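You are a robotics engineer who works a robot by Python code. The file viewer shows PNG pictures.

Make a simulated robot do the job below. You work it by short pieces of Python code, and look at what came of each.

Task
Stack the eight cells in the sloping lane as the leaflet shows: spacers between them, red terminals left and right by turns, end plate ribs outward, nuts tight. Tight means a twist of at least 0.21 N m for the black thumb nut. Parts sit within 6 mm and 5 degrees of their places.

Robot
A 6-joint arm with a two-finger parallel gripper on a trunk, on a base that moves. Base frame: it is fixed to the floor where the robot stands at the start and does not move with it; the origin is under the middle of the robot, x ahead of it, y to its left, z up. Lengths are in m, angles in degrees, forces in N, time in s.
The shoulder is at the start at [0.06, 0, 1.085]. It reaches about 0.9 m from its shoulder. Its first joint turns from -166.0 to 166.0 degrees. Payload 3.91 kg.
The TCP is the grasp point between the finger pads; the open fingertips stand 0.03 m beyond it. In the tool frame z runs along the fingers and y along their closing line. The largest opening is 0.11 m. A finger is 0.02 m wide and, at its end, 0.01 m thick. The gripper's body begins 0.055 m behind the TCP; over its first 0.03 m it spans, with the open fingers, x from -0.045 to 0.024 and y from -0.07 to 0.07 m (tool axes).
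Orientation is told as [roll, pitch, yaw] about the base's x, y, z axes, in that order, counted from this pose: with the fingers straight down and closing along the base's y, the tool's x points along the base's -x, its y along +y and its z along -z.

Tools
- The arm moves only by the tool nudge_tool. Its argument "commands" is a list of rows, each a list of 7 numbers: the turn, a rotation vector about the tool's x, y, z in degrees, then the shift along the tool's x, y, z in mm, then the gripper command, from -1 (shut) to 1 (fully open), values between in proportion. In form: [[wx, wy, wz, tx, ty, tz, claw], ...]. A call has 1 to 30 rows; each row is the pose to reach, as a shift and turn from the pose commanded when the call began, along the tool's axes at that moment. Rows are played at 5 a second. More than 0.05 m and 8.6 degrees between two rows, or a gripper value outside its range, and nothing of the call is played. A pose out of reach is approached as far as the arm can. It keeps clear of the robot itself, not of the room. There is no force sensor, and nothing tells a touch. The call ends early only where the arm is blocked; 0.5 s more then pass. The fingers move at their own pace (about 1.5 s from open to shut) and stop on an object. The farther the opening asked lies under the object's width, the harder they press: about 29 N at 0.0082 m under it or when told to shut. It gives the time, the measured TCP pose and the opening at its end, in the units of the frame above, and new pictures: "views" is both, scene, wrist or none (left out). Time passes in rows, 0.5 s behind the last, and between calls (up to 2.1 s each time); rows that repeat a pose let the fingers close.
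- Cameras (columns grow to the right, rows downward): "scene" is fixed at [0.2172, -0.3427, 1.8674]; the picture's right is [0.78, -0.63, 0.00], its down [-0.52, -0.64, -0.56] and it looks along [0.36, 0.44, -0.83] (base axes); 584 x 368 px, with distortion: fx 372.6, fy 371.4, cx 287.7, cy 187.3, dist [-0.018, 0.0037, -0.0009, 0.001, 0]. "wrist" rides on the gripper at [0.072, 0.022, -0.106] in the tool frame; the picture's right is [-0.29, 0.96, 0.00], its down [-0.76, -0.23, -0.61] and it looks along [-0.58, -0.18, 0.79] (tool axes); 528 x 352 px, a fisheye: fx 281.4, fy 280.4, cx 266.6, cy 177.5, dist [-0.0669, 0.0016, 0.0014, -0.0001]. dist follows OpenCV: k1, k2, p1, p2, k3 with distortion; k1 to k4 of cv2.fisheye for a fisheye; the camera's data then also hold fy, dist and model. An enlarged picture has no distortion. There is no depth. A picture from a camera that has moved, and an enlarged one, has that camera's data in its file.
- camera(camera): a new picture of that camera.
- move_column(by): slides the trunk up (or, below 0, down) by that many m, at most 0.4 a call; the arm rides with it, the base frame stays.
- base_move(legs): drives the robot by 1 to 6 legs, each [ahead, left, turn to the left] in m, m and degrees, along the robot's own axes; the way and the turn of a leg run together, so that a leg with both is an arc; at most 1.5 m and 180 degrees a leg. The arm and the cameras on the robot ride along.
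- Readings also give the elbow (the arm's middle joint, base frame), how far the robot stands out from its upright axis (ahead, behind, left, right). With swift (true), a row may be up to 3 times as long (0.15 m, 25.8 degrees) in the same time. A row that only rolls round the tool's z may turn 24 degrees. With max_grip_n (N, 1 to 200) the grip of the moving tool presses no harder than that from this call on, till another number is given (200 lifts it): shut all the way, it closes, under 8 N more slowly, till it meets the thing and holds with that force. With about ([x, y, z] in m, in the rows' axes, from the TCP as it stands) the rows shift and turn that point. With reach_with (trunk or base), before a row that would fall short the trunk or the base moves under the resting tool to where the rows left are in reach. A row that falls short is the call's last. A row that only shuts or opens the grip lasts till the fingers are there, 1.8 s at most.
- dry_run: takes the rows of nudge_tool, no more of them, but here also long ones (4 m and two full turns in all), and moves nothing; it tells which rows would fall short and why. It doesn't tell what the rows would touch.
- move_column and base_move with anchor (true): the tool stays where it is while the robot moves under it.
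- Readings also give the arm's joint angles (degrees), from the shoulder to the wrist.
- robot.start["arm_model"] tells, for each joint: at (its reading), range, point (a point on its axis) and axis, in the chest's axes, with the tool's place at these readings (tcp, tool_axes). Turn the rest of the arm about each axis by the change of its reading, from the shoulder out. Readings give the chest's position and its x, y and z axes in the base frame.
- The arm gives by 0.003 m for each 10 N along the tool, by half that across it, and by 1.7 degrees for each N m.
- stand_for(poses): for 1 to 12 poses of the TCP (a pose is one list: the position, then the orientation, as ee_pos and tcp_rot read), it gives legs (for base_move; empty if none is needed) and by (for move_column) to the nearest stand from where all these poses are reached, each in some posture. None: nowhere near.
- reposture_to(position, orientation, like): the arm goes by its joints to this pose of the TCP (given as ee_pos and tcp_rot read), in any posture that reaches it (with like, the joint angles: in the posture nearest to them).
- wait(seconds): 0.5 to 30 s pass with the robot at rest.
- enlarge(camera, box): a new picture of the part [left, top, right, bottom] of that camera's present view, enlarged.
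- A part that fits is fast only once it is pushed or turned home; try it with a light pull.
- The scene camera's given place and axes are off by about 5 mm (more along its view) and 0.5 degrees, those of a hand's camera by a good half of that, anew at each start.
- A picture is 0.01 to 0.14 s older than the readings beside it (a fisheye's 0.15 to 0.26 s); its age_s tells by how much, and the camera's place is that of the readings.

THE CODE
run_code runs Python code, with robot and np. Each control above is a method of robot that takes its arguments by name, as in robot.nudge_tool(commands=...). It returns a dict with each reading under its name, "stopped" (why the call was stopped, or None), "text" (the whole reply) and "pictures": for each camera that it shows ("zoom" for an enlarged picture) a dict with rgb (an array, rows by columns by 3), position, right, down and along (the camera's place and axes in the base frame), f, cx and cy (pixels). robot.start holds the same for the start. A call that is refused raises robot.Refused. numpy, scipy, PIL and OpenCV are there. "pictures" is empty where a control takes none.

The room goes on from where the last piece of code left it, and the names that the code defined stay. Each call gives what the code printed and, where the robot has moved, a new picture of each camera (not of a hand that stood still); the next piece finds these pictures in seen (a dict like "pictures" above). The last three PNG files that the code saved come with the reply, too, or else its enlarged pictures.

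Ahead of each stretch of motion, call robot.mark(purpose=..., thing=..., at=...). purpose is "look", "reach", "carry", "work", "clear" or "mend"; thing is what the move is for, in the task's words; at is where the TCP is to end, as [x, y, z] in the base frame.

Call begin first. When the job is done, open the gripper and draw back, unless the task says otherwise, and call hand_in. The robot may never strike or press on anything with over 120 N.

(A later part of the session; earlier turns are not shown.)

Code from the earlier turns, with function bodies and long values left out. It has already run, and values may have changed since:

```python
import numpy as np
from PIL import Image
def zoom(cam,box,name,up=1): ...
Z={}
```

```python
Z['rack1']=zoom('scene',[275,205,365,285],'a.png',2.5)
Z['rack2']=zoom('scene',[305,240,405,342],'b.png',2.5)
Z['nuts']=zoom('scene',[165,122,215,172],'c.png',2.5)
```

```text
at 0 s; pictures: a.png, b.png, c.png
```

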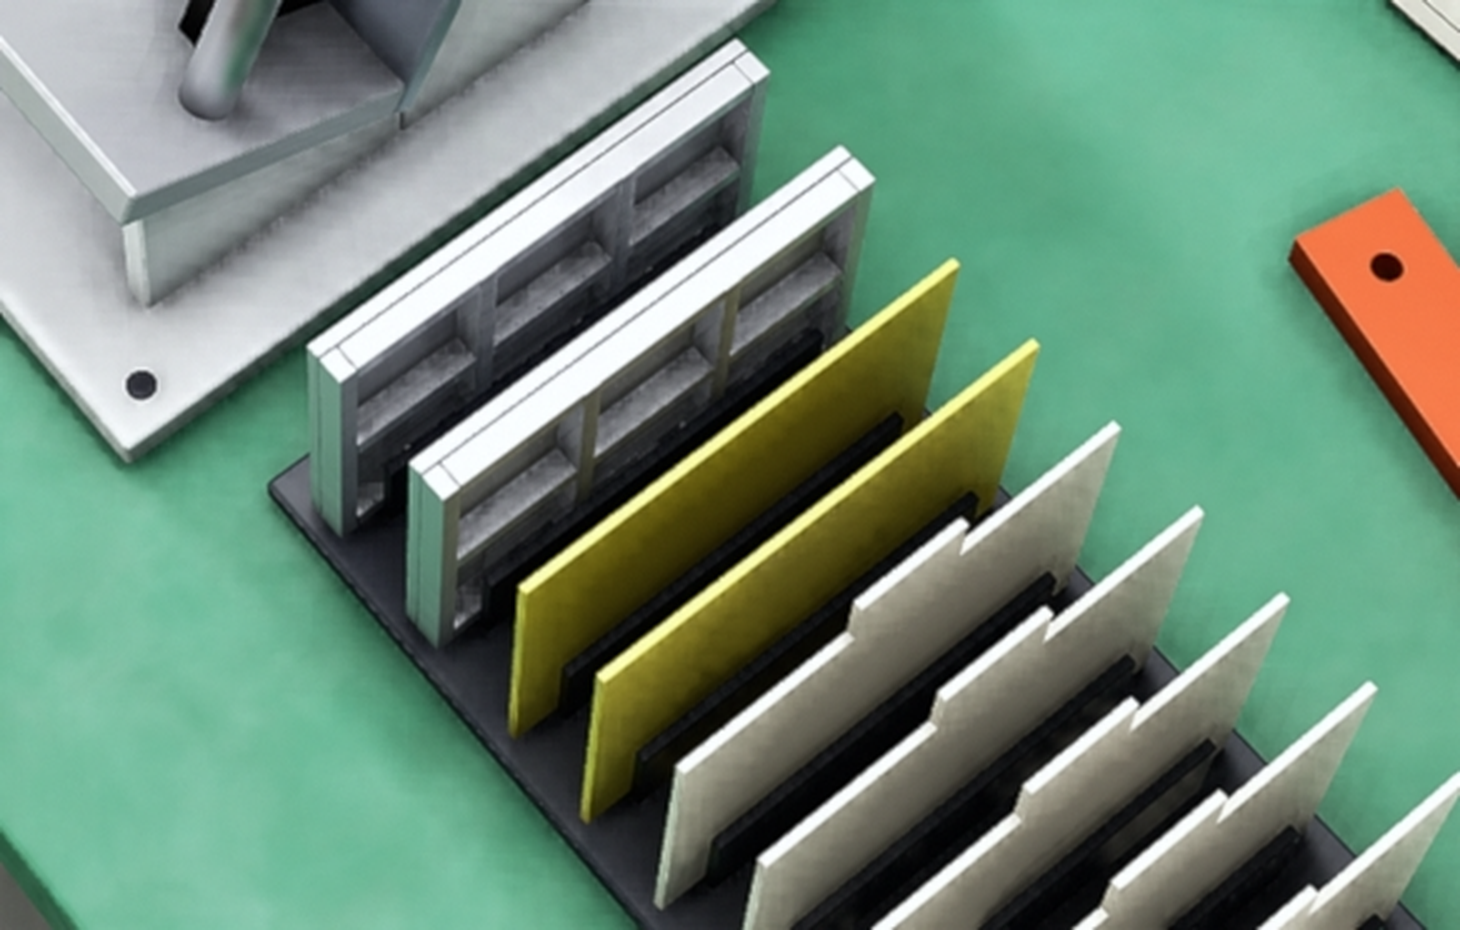

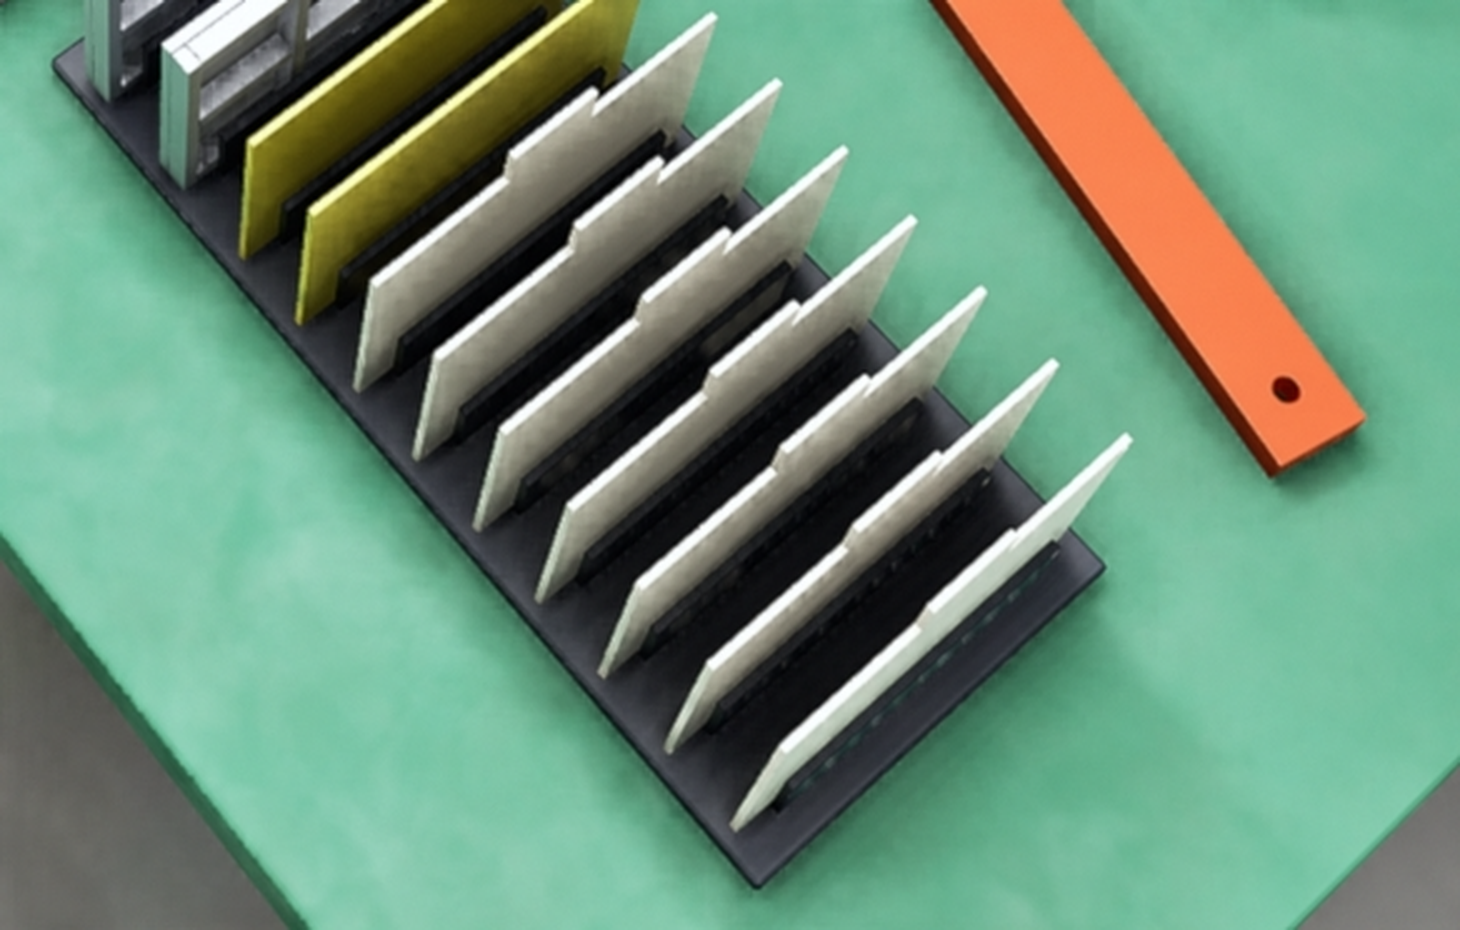

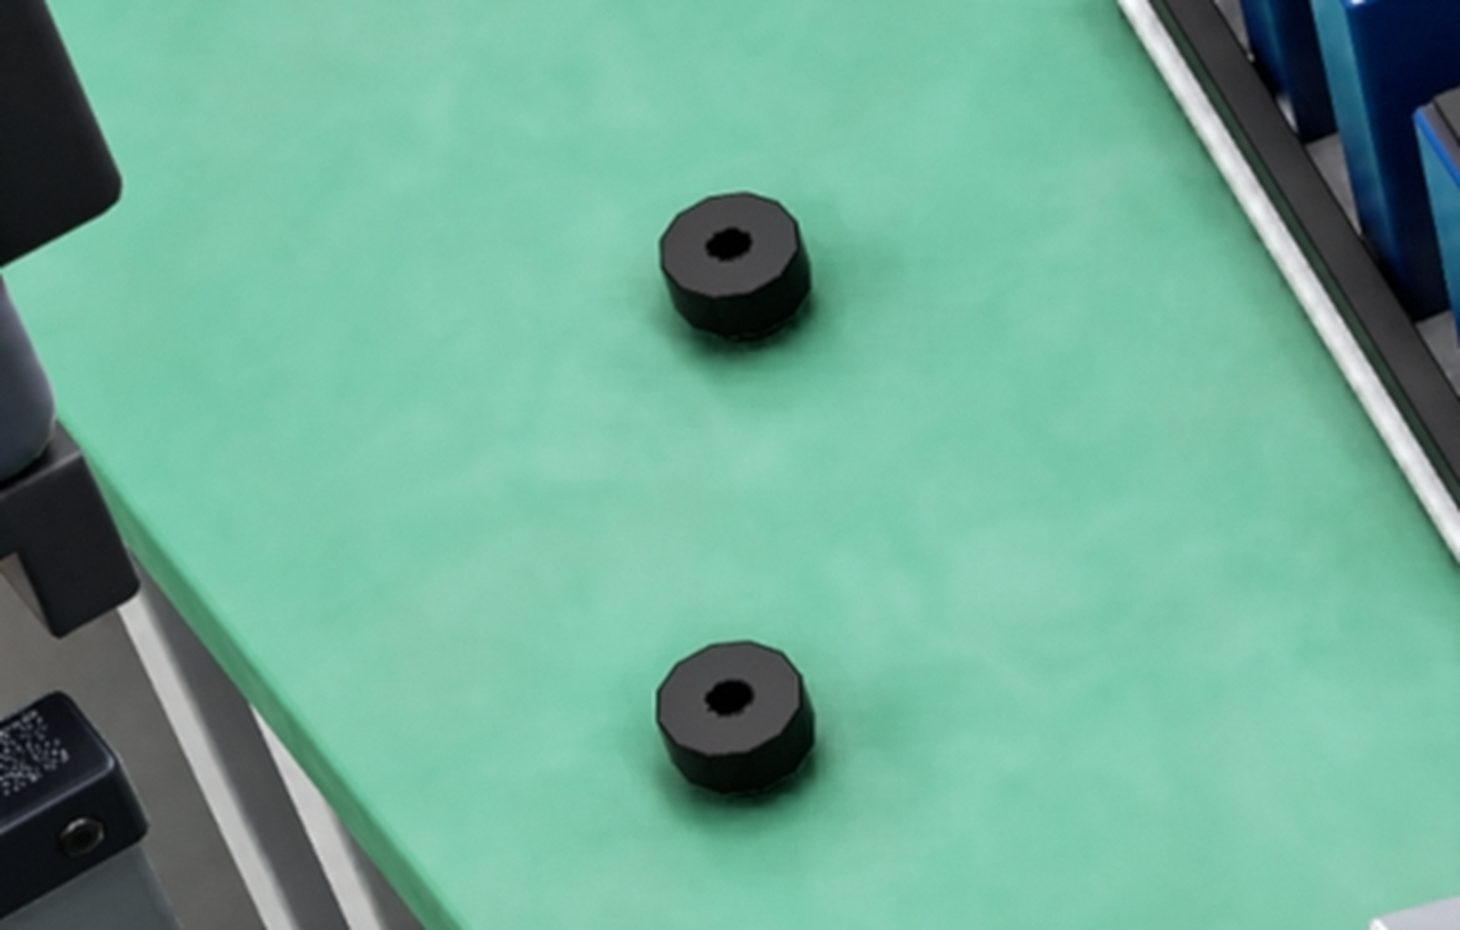

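```python
for k,v in Z.items(): print(k,v['rgb'].shape,v['f'],v['cx'],v['cy'])
Z['w_lane']=zoom('wrist',[260,90,400,215],'a.png',2.5)
Z['w_rack']=zoom('wrist',[160,120,280,228],'b.png',2.5)
Z['w_cells']=zoom('wrist',[400,60,500,190],'c.png',2.5)
for k in ['w_lane','w_rack','w_cells']: print(k,Z[k]['rgb'].shape,{a:b for a,b in Z[k].items() if a!='rgb'})
```

```text
cells (372, 584, 3) 1498.7 450.2 482.3
lane_lo (372, 584, 3) 1380.2 387.4 138.5
lane_hi (372, 584, 3) 1380.2 265.1 417.8
rack1 (372, 584, 3) 1723.8 142.4 -82.4
rack2 (372, 584, 3) 1344.7 48.1 -191.0
nuts (372, 584, 3) 2755.8 1016.1 485.4
w_lane (528, 528, 3) {'position': array([0.2056, 0.192 , 1.4209]), 'right': array([ 0.2898,  0.9571, -0.0012]), 'down': array([ 0.7594, -0.2292,  0.609 ]), 'along': array([ 0.5825, -0.1774, -0.7932]), 'f': 922.2, 'cx': 22.5, 'cy': 361.5, 'age_s': 0.257}
w_rack (528, 528, 3) {'position': array([0.2056, 0.192 , 1.4209]), 'right': array([ 0.2898,  0.9571, -0.0012]), 'down': array([ 0.7594, -0.2292,  0.609 ]), 'along': array([ 0.5825, -0.1774, -0.7932]), 'f': 1150.6, 'cx': 471.8, 'cy': 279.7, 'age_s': 0.257}
w_cells (528, 528, 3) {'position': array([0.2056, 0.192 , 1.4209]), 'right': array([ 0.2898,  0.9571, -0.0012]), 'down': array([ 0.7594, -0.2292,  0.609 ]), 'along': array([ 0.5825, -0.1774, -0.7932]), 'f': 627.1, 'cx': -328.0, 'cy': 459.9, 'age_s': 0.257}
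at 0 s; pictures: a.png, b.png, c.png
```

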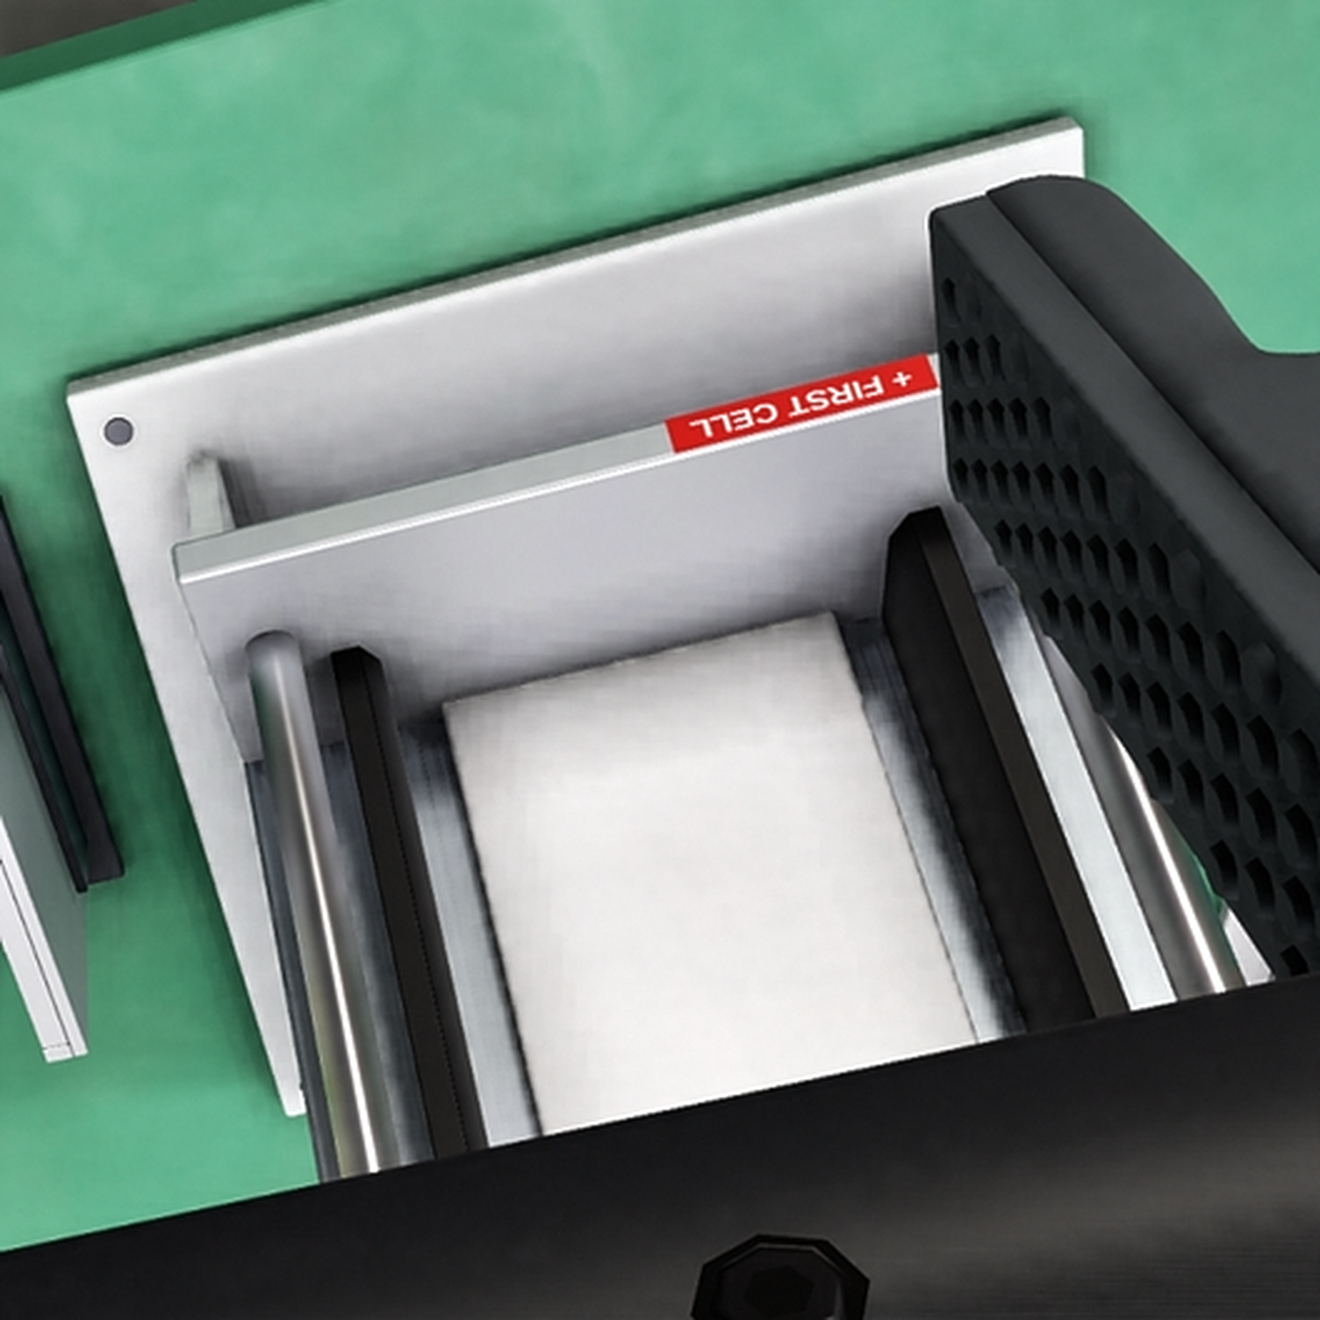

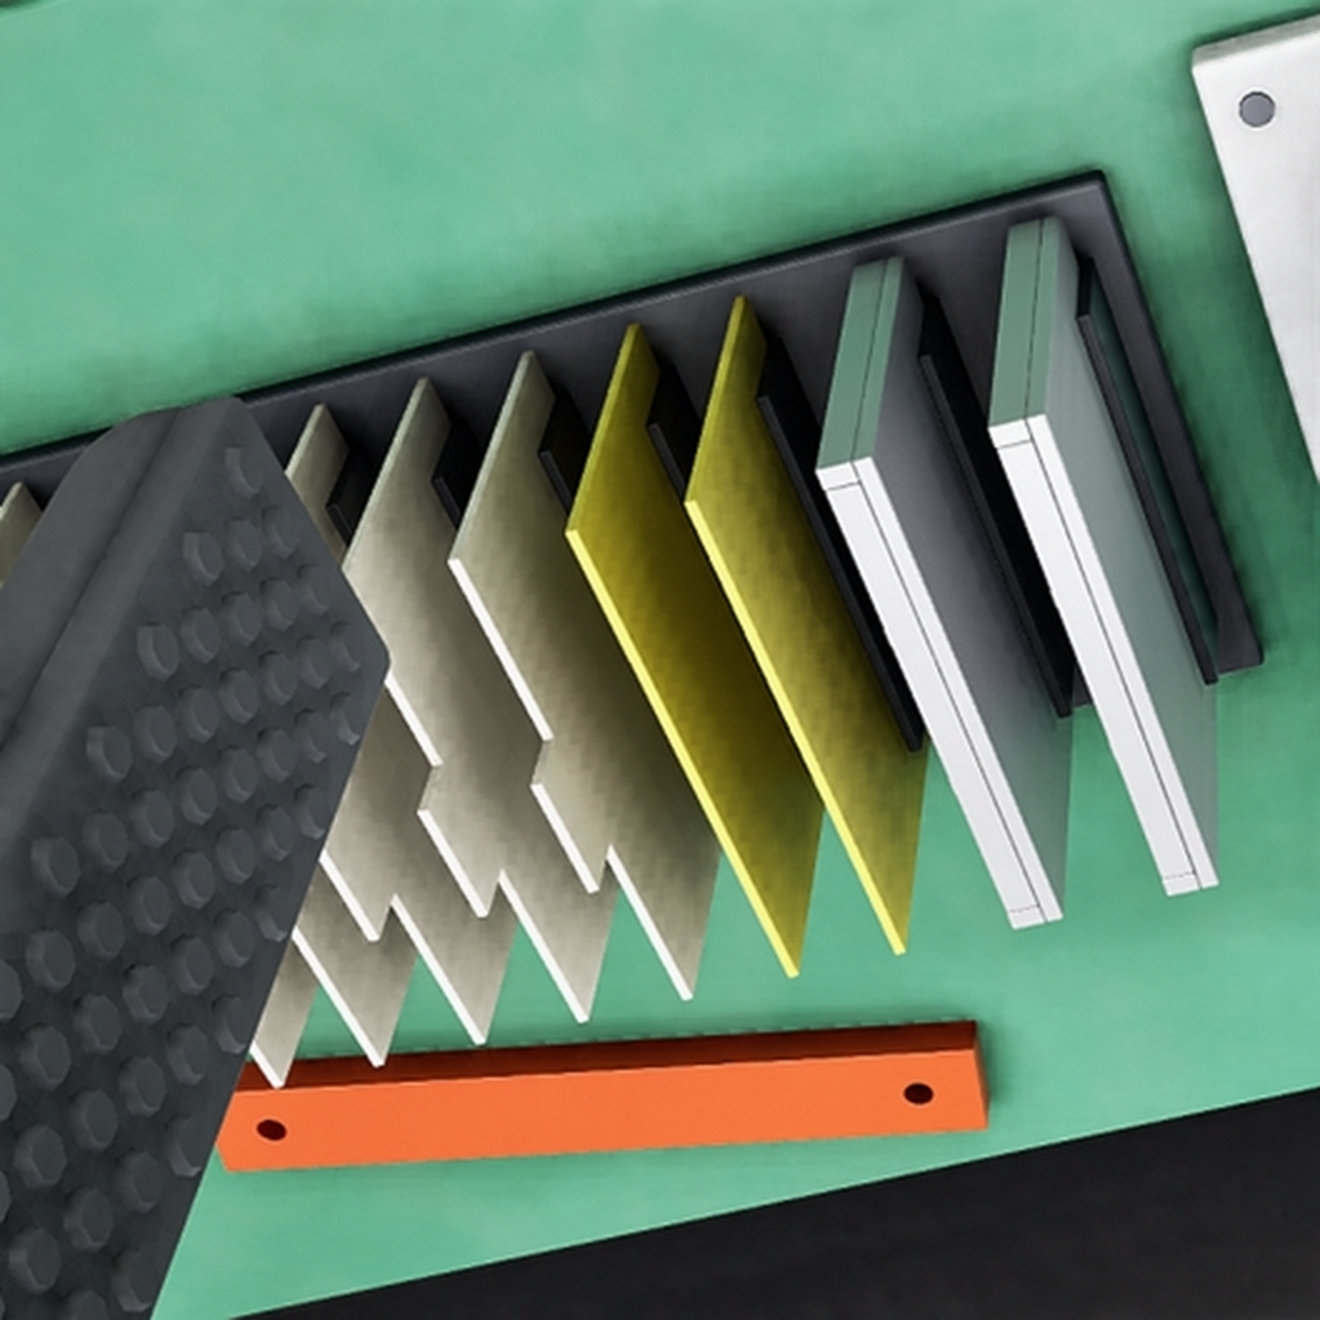

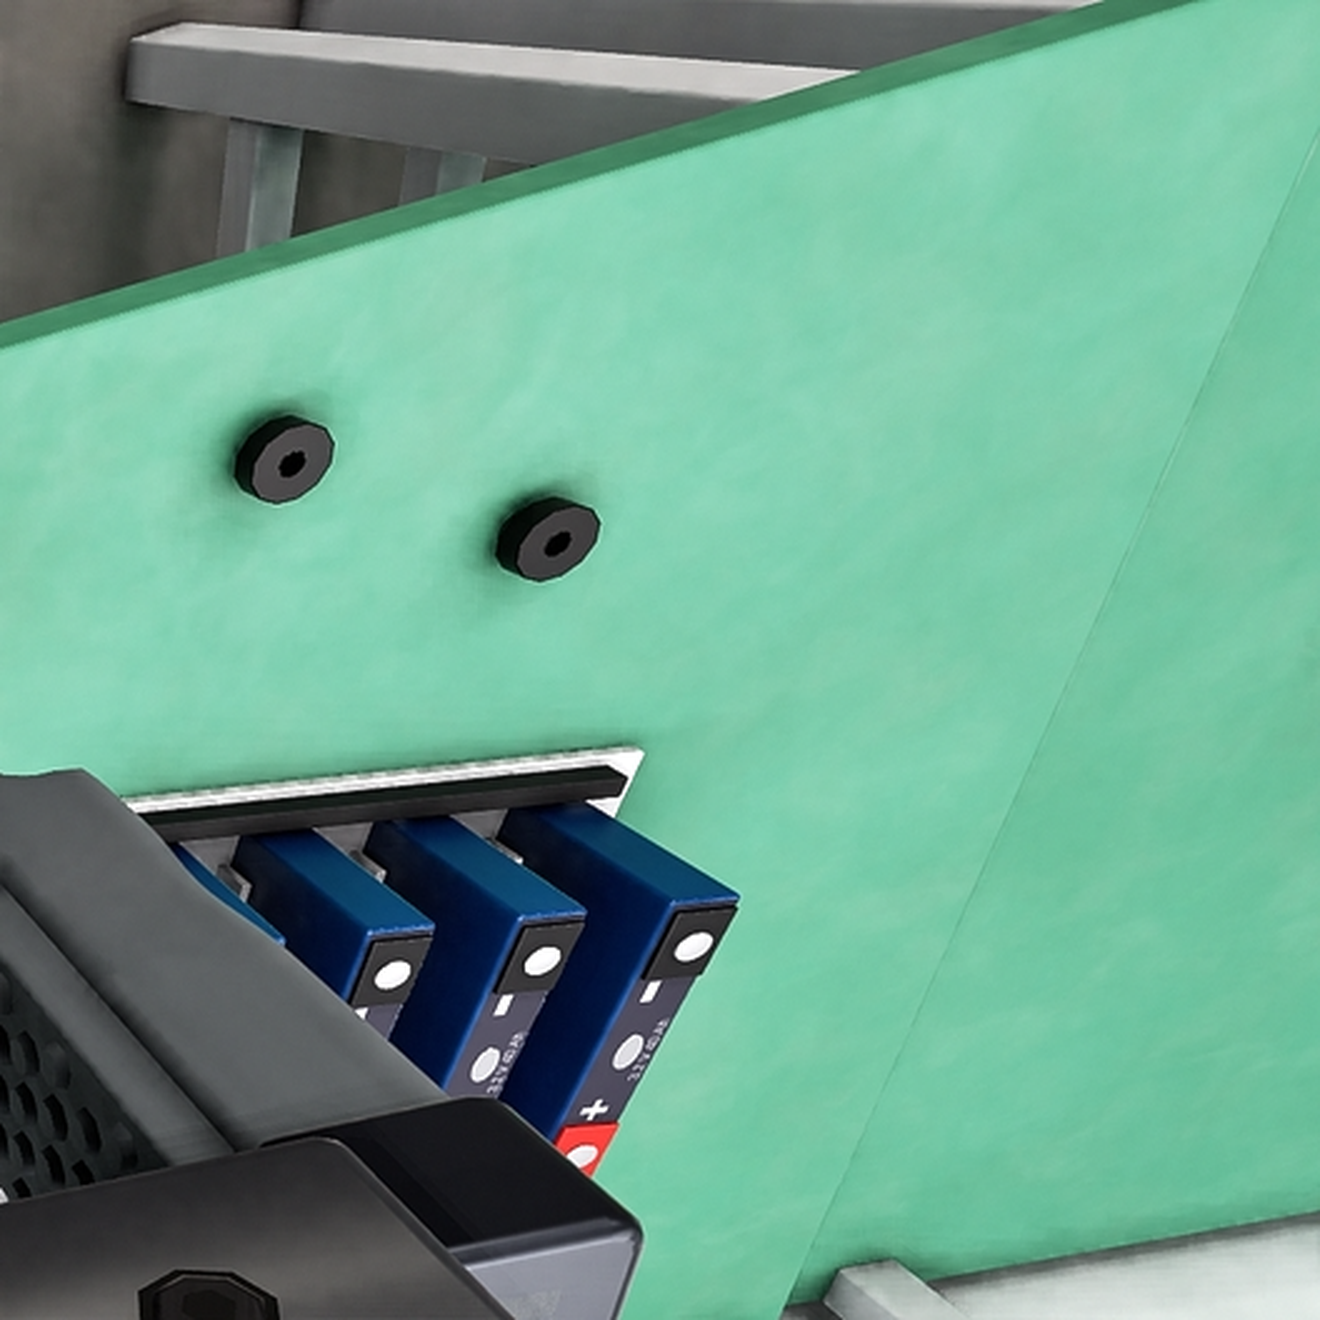

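```python
np.set_printoptions(precision=4,suppress=True,linewidth=160)
def ray(p,uv,up=2.5):
    u=(uv[0]+0.5)/up-0.5; v=(uv[1]+0.5)/up-0.5
    d=p['along']+p['right']*(u-p['cx'])/p['f']+p['down']*(v-p['cy'])/p.get('fy',p['f'])
    return np.array(p['position'],float),d/np.linalg.norm(d)
def tri(*rays):
    A=np.zeros((3,3));b=np.zeros(3)
    for o,d in rays:
        M=np.eye(3)-np.outer(d,d);A+=M;b+=M@o
    x=np.linalg.solve(A,b)
    return x,[round(1000*np.linalg.norm(np.cross(x-o,d)),1) for o,d in rays]
def onz(r,z):
    o,d=r; return o+d*(z-o[2])/d[2]
def onplane(r,p0,n):
    o,d=r; return o+d*((p0-o)@n)/(d@n)
def proj(p,X,up=2.5):
    X=np.atleast_2d(X)-p['position']
    z=X@p['along']
    u=p['cx']+p['f']*(X@p['right'])/z; v=p['cy']+p.get('fy',p['f'])*(X@p['down'])/z
    return np.stack([(u+.5)*up-.5,(v+.5)*up-.5],-1)
M={
'screwFR':[('lane_lo',(796,819)),('w_lane',(118,431))],
'screwFR2':[('rack1',(141,384)),('w_rack',(1256,109))],
'baseFR':[('lane_lo',(786,872)),('w_lane',(68,397))],
'baseFL':[('lane_lo',(320,320)),('w_lane',(1083,130))],
'footFR':[('lane_lo',(790,668)),('w_lane',(181,583))],
'labelR':[('lane_lo',(550,400)),('w_lane',(674,453))],
'labelL':[('lane_lo',(440,272)),('w_lane',(938,387))],
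'whiteBL':[('lane_lo',(683,252)),('w_lane',(833,612))],
'nut1':[('nuts',(729,697)),('w_cells',(292,464))],
'nut2':[('nuts',(729,244)),('w_cells',(557,543))],
'c4neg':[('cells',(385,307)),('w_cells',(694,945))],
'c3neg':[('cells',(446,401)),('w_cells',(542,961))],
'c2neg':[('cells',(508,498)),('w_cells',(393,974))],
'c4vent':[('cells',(515,267)),('w_cells',(628,1052))],
'c4pos':[('cells',(641,213)),('w_cells',(583,1156))],
'barh1':[('rack1',(1387,267)),('w_rack',(918,1093))],
'barh2':[('rack2',(1286,389)),('w_rack',(271,1130))],
'ep1_nl':[('rack1',(308,347)),('w_rack',(1045,416))],
'ep1_nr':[('rack1',(341,383)),('w_rack',(990,428))],
'ep1_fl':[('rack1',(737,39)),('w_rack',(1217,885))],
'ep1_fr':[('rack1',(770,72)),('w_rack',(1169,895))],
'ep2_nl':[('rack1',(409,464)),('w_rack',(871,458))],
'ep2_nr':[('rack1',(443,501)),('w_rack',(816,470))],
'ep2_fl':[('rack1',(841,146)),('w_rack',(1062,918))],
'ep2_fr':[('rack1',(875,180)),('w_rack',(1014,928))],
'y1_n':[('rack1',(521,588)),('w_rack',(691,503))],
'y1_f':[('rack1',(956,262)),('w_rack',(901,953))],
'y2_n':[('rack1',(600,678)),('w_rack',(571,532))],
'y2_f':[('rack1',(1036,343)),('w_rack',(794,975))],
's1_n':[('rack1',(680,768)),('w_rack',(454,560))],
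's1_f':[('rack1',(1117,425)),('w_rack',(688,998))],
's1_tn':[('rack1',(857,604)),('w_rack',(536,785))],
's1_tf':[('rack1',(964,522)),('w_rack',(594,891))],
's1_b':[('rack1',(660,908)),('w_rack',(528,352))],
'y1_b':[('rack1',(514,738)),('w_rack',(739,297))],
'rackc':[('rack1',(270,487)),('w_rack',(1102,177))],
}
P={}
for k,v in M.items():
    x,e=tri(*[ray(Z[a],uv) for a,uv in v]);P[k]=x;print(k,x,e)
```

```text
screwFR [0.5136 0.1182 0.7723] [np.float64(1.2), np.float64(1.2)]
screwFR2 [0.5137 0.1181 0.7722] [np.float64(1.4), np.float64(1.4)]
baseFR [0.4998 0.1061 0.7682] [np.float64(0.9), np.float64(0.9)]
baseFL [0.502  0.4034 0.7731] [np.float64(0.2), np.float64(0.2)]
footFR [0.5256 0.1312 0.8508] [np.float64(0.5), np.float64(0.5)]
labelR [0.5251 0.2694 0.8517] [np.float64(0.6), np.float64(0.6)]
labelL [0.5259 0.339  0.8526] [np.float64(0.9), np.float64(0.9)]
whiteBL [0.6129 0.3137 0.8153] [np.float64(1.3), np.float64(1.3)]
nut1 [0.4793 0.5527 0.7869] [np.float64(1.6), np.float64(1.6)]
nut2 [0.5418 0.6574 0.7863] [np.float64(2.3), np.float64(2.3)]
c4neg [0.6879 0.6842 0.8712] [np.float64(3.1), np.float64(3.1)]
c3neg [0.6772 0.6258 0.8725] [np.float64(2.7), np.float64(2.7)]
c2neg [0.667  0.5693 0.8721] [np.float64(2.7), np.float64(2.7)]
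c4vent [0.7402 0.6734 0.8692] [np.float64(3.1), np.float64(3.1)]
c4pos [0.7952 0.6667 0.8706] [np.float64(2.9), np.float64(2.9)]
barh1 [ 0.812  -0.0782  0.7716] [np.float64(2.3), np.float64(2.3)]
barh2 [ 0.768  -0.2841  0.771 ] [np.float64(2.2), np.float64(2.2)]
ep1_nl [0.5298 0.0614 0.8624] [np.float64(0.8), np.float64(0.8)]
ep1_nr [0.5299 0.0482 0.8615] [np.float64(1.0), np.float64(1.0)]
ep1_fl [0.6774 0.0594 0.8631] [np.float64(1.7), np.float64(1.7)]
ep1_fr [0.6777 0.0464 0.8623] [np.float64(1.7), np.float64(1.7)]
ep2_nl [0.5291 0.0194 0.8621] [np.float64(0.8), np.float64(0.8)]
ep2_nr [0.529  0.006  0.8617] [np.float64(1.1), np.float64(1.1)]
ep2_fl [0.6769 0.0174 0.8626] [np.float64(1.6), np.float64(1.6)]
ep2_fr [0.677  0.0042 0.8622] [np.float64(1.6), np.float64(1.6)]
y1_n [ 0.5287 -0.0248  0.8626] [np.float64(1.1), np.float64(1.1)]
y1_f [ 0.6768 -0.0271  0.8621] [np.float64(1.5), np.float64(1.5)]
y2_n [ 0.5285 -0.0552  0.8619] [np.float64(1.1), np.float64(1.1)]
y2_f [ 0.6767 -0.0573  0.8614] [np.float64(1.6), np.float64(1.6)]
s1_n [ 0.5282 -0.0852  0.8615] [np.float64(1.3), np.float64(1.3)]
s1_f [ 0.6762 -0.0873  0.8616] [np.float64(1.7), np.float64(1.7)]
s1_tn [ 0.5842 -0.0859  0.88  ] [np.float64(1.5), np.float64(1.5)]
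s1_tf [ 0.6199 -0.0866  0.8797] [np.float64(1.4), np.float64(1.4)]
s1_b [ 0.5288 -0.0857  0.7641] [np.float64(1.1), np.float64(1.1)]
y1_b [ 0.5292 -0.0259  0.7651] [np.float64(1.2), np.float64(1.2)]
rackc [0.5251 0.0744 0.7621] [np.float64(1.2), np.float64(1.2)]
at 0 s; pictures: none, as the robot has not moved
```

```python
Z['grip']=zoom('scene',[100,105,185,200],'a.png',2.5)
Z['rodL']=zoom('scene',[245,85,285,115],'b.png',2.5)
Z['rodR']=zoom('scene',[290,125,330,155],'c.png',2.5)
```

```text
at 0 s; pictures: a.png, b.png, c.png
```

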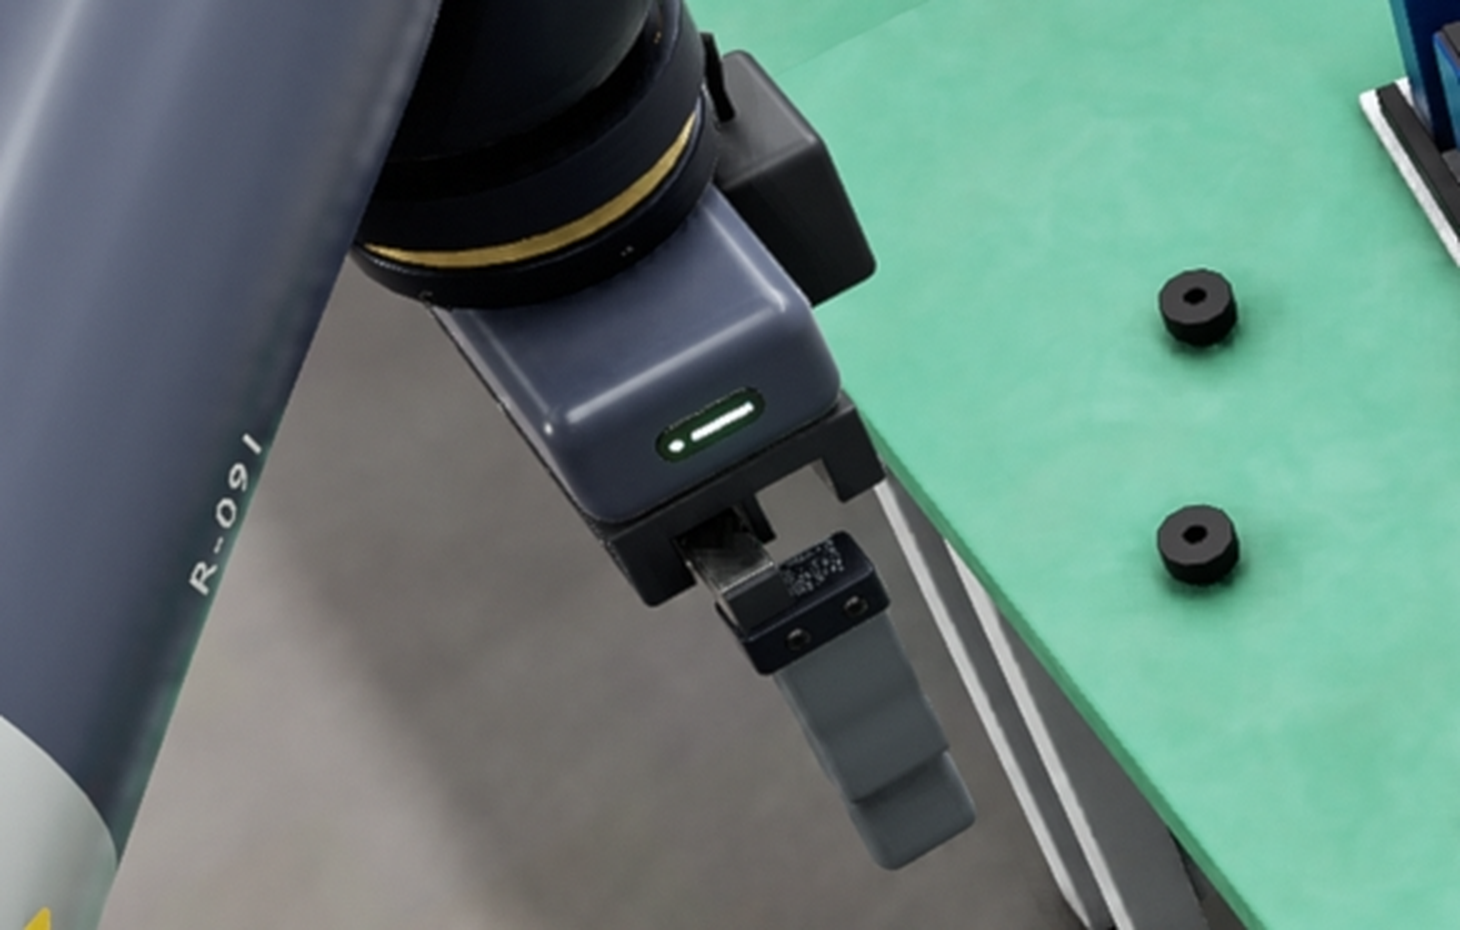

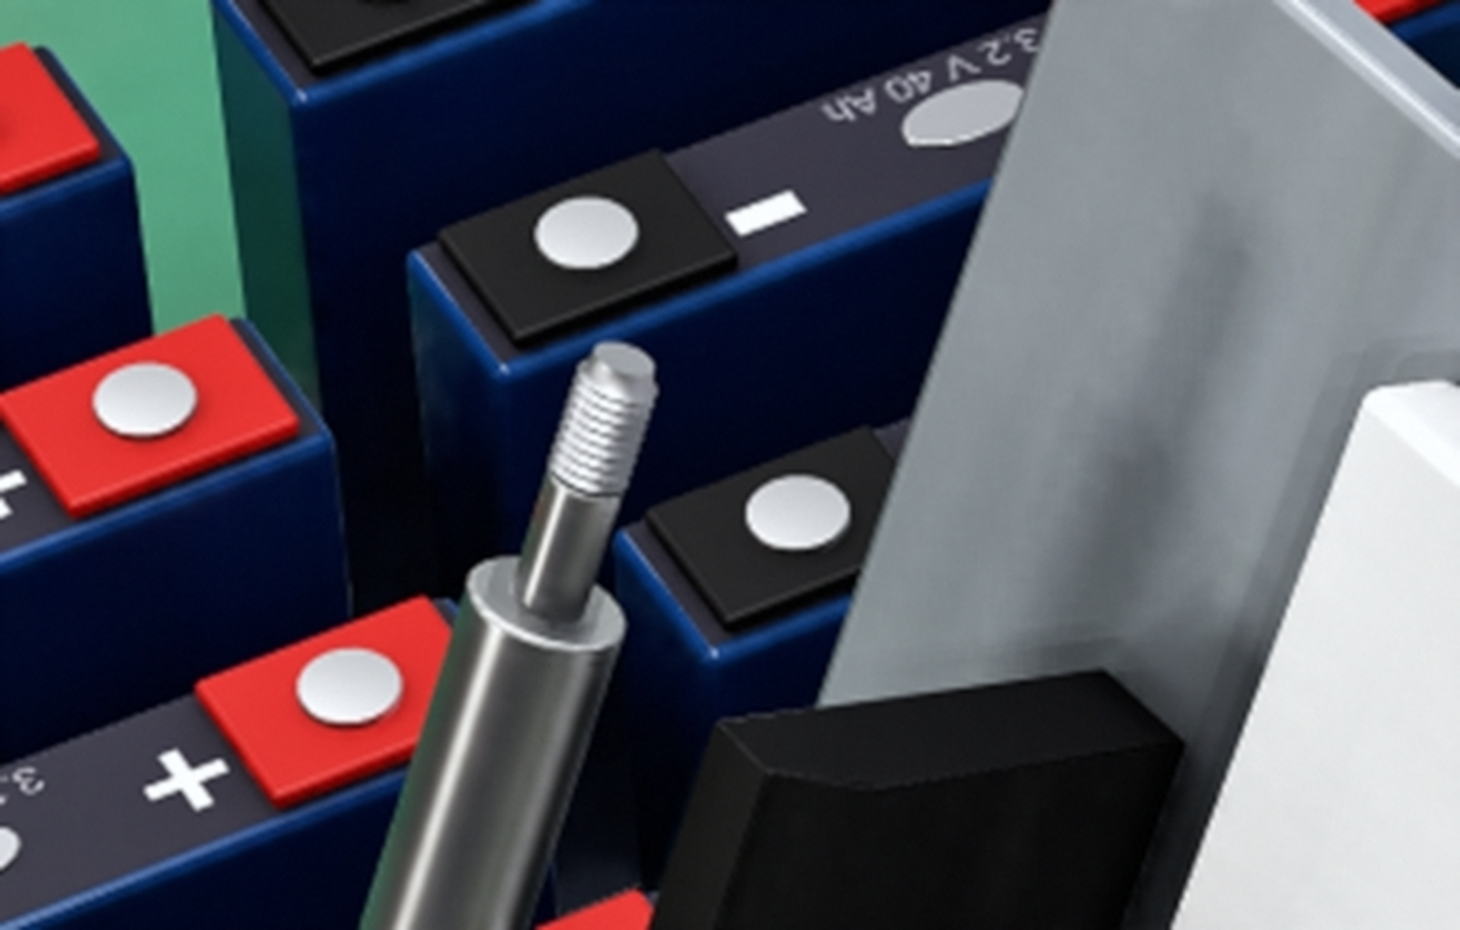

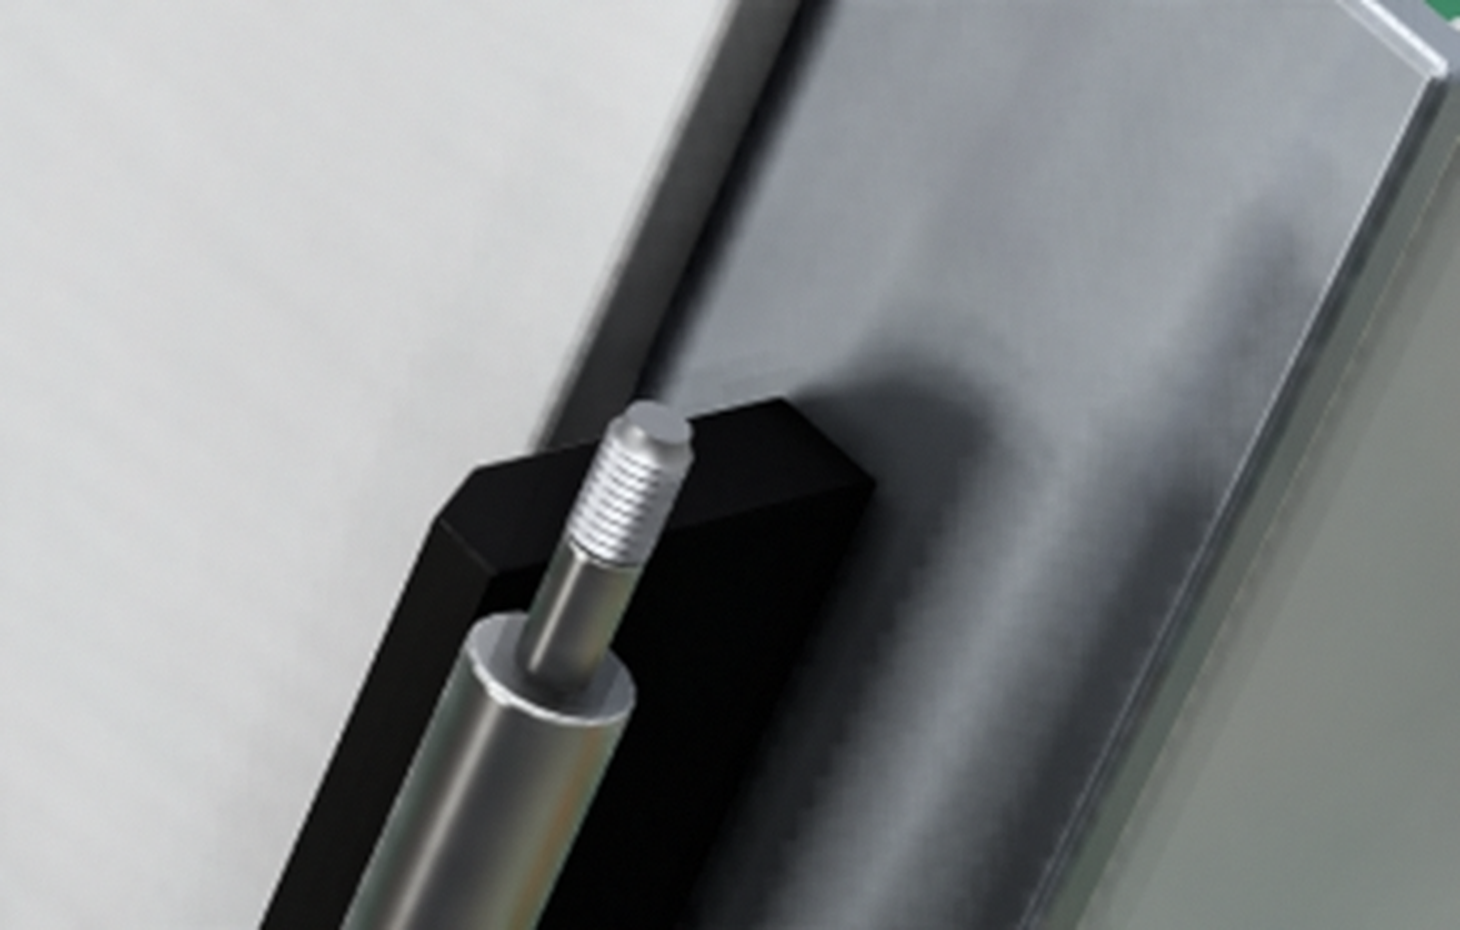

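```python
Z['wfL']=zoom('wrist',[95,135,215,255],'a.png',2.5)
Z['wfR']=zoom('wrist',[350,85,475,210],'b.png',2.5)
Z['lane_mid']=zoom('scene',[222,160,302,230],'c.png',2.5)
im=np.array(Image.open('c.png')).astype(float)/255
Image.fromarray((im**0.5*255).astype(np.uint8)).save('c.png')
```

```text
at 0 s; pictures: a.png, b.png, c.png
```

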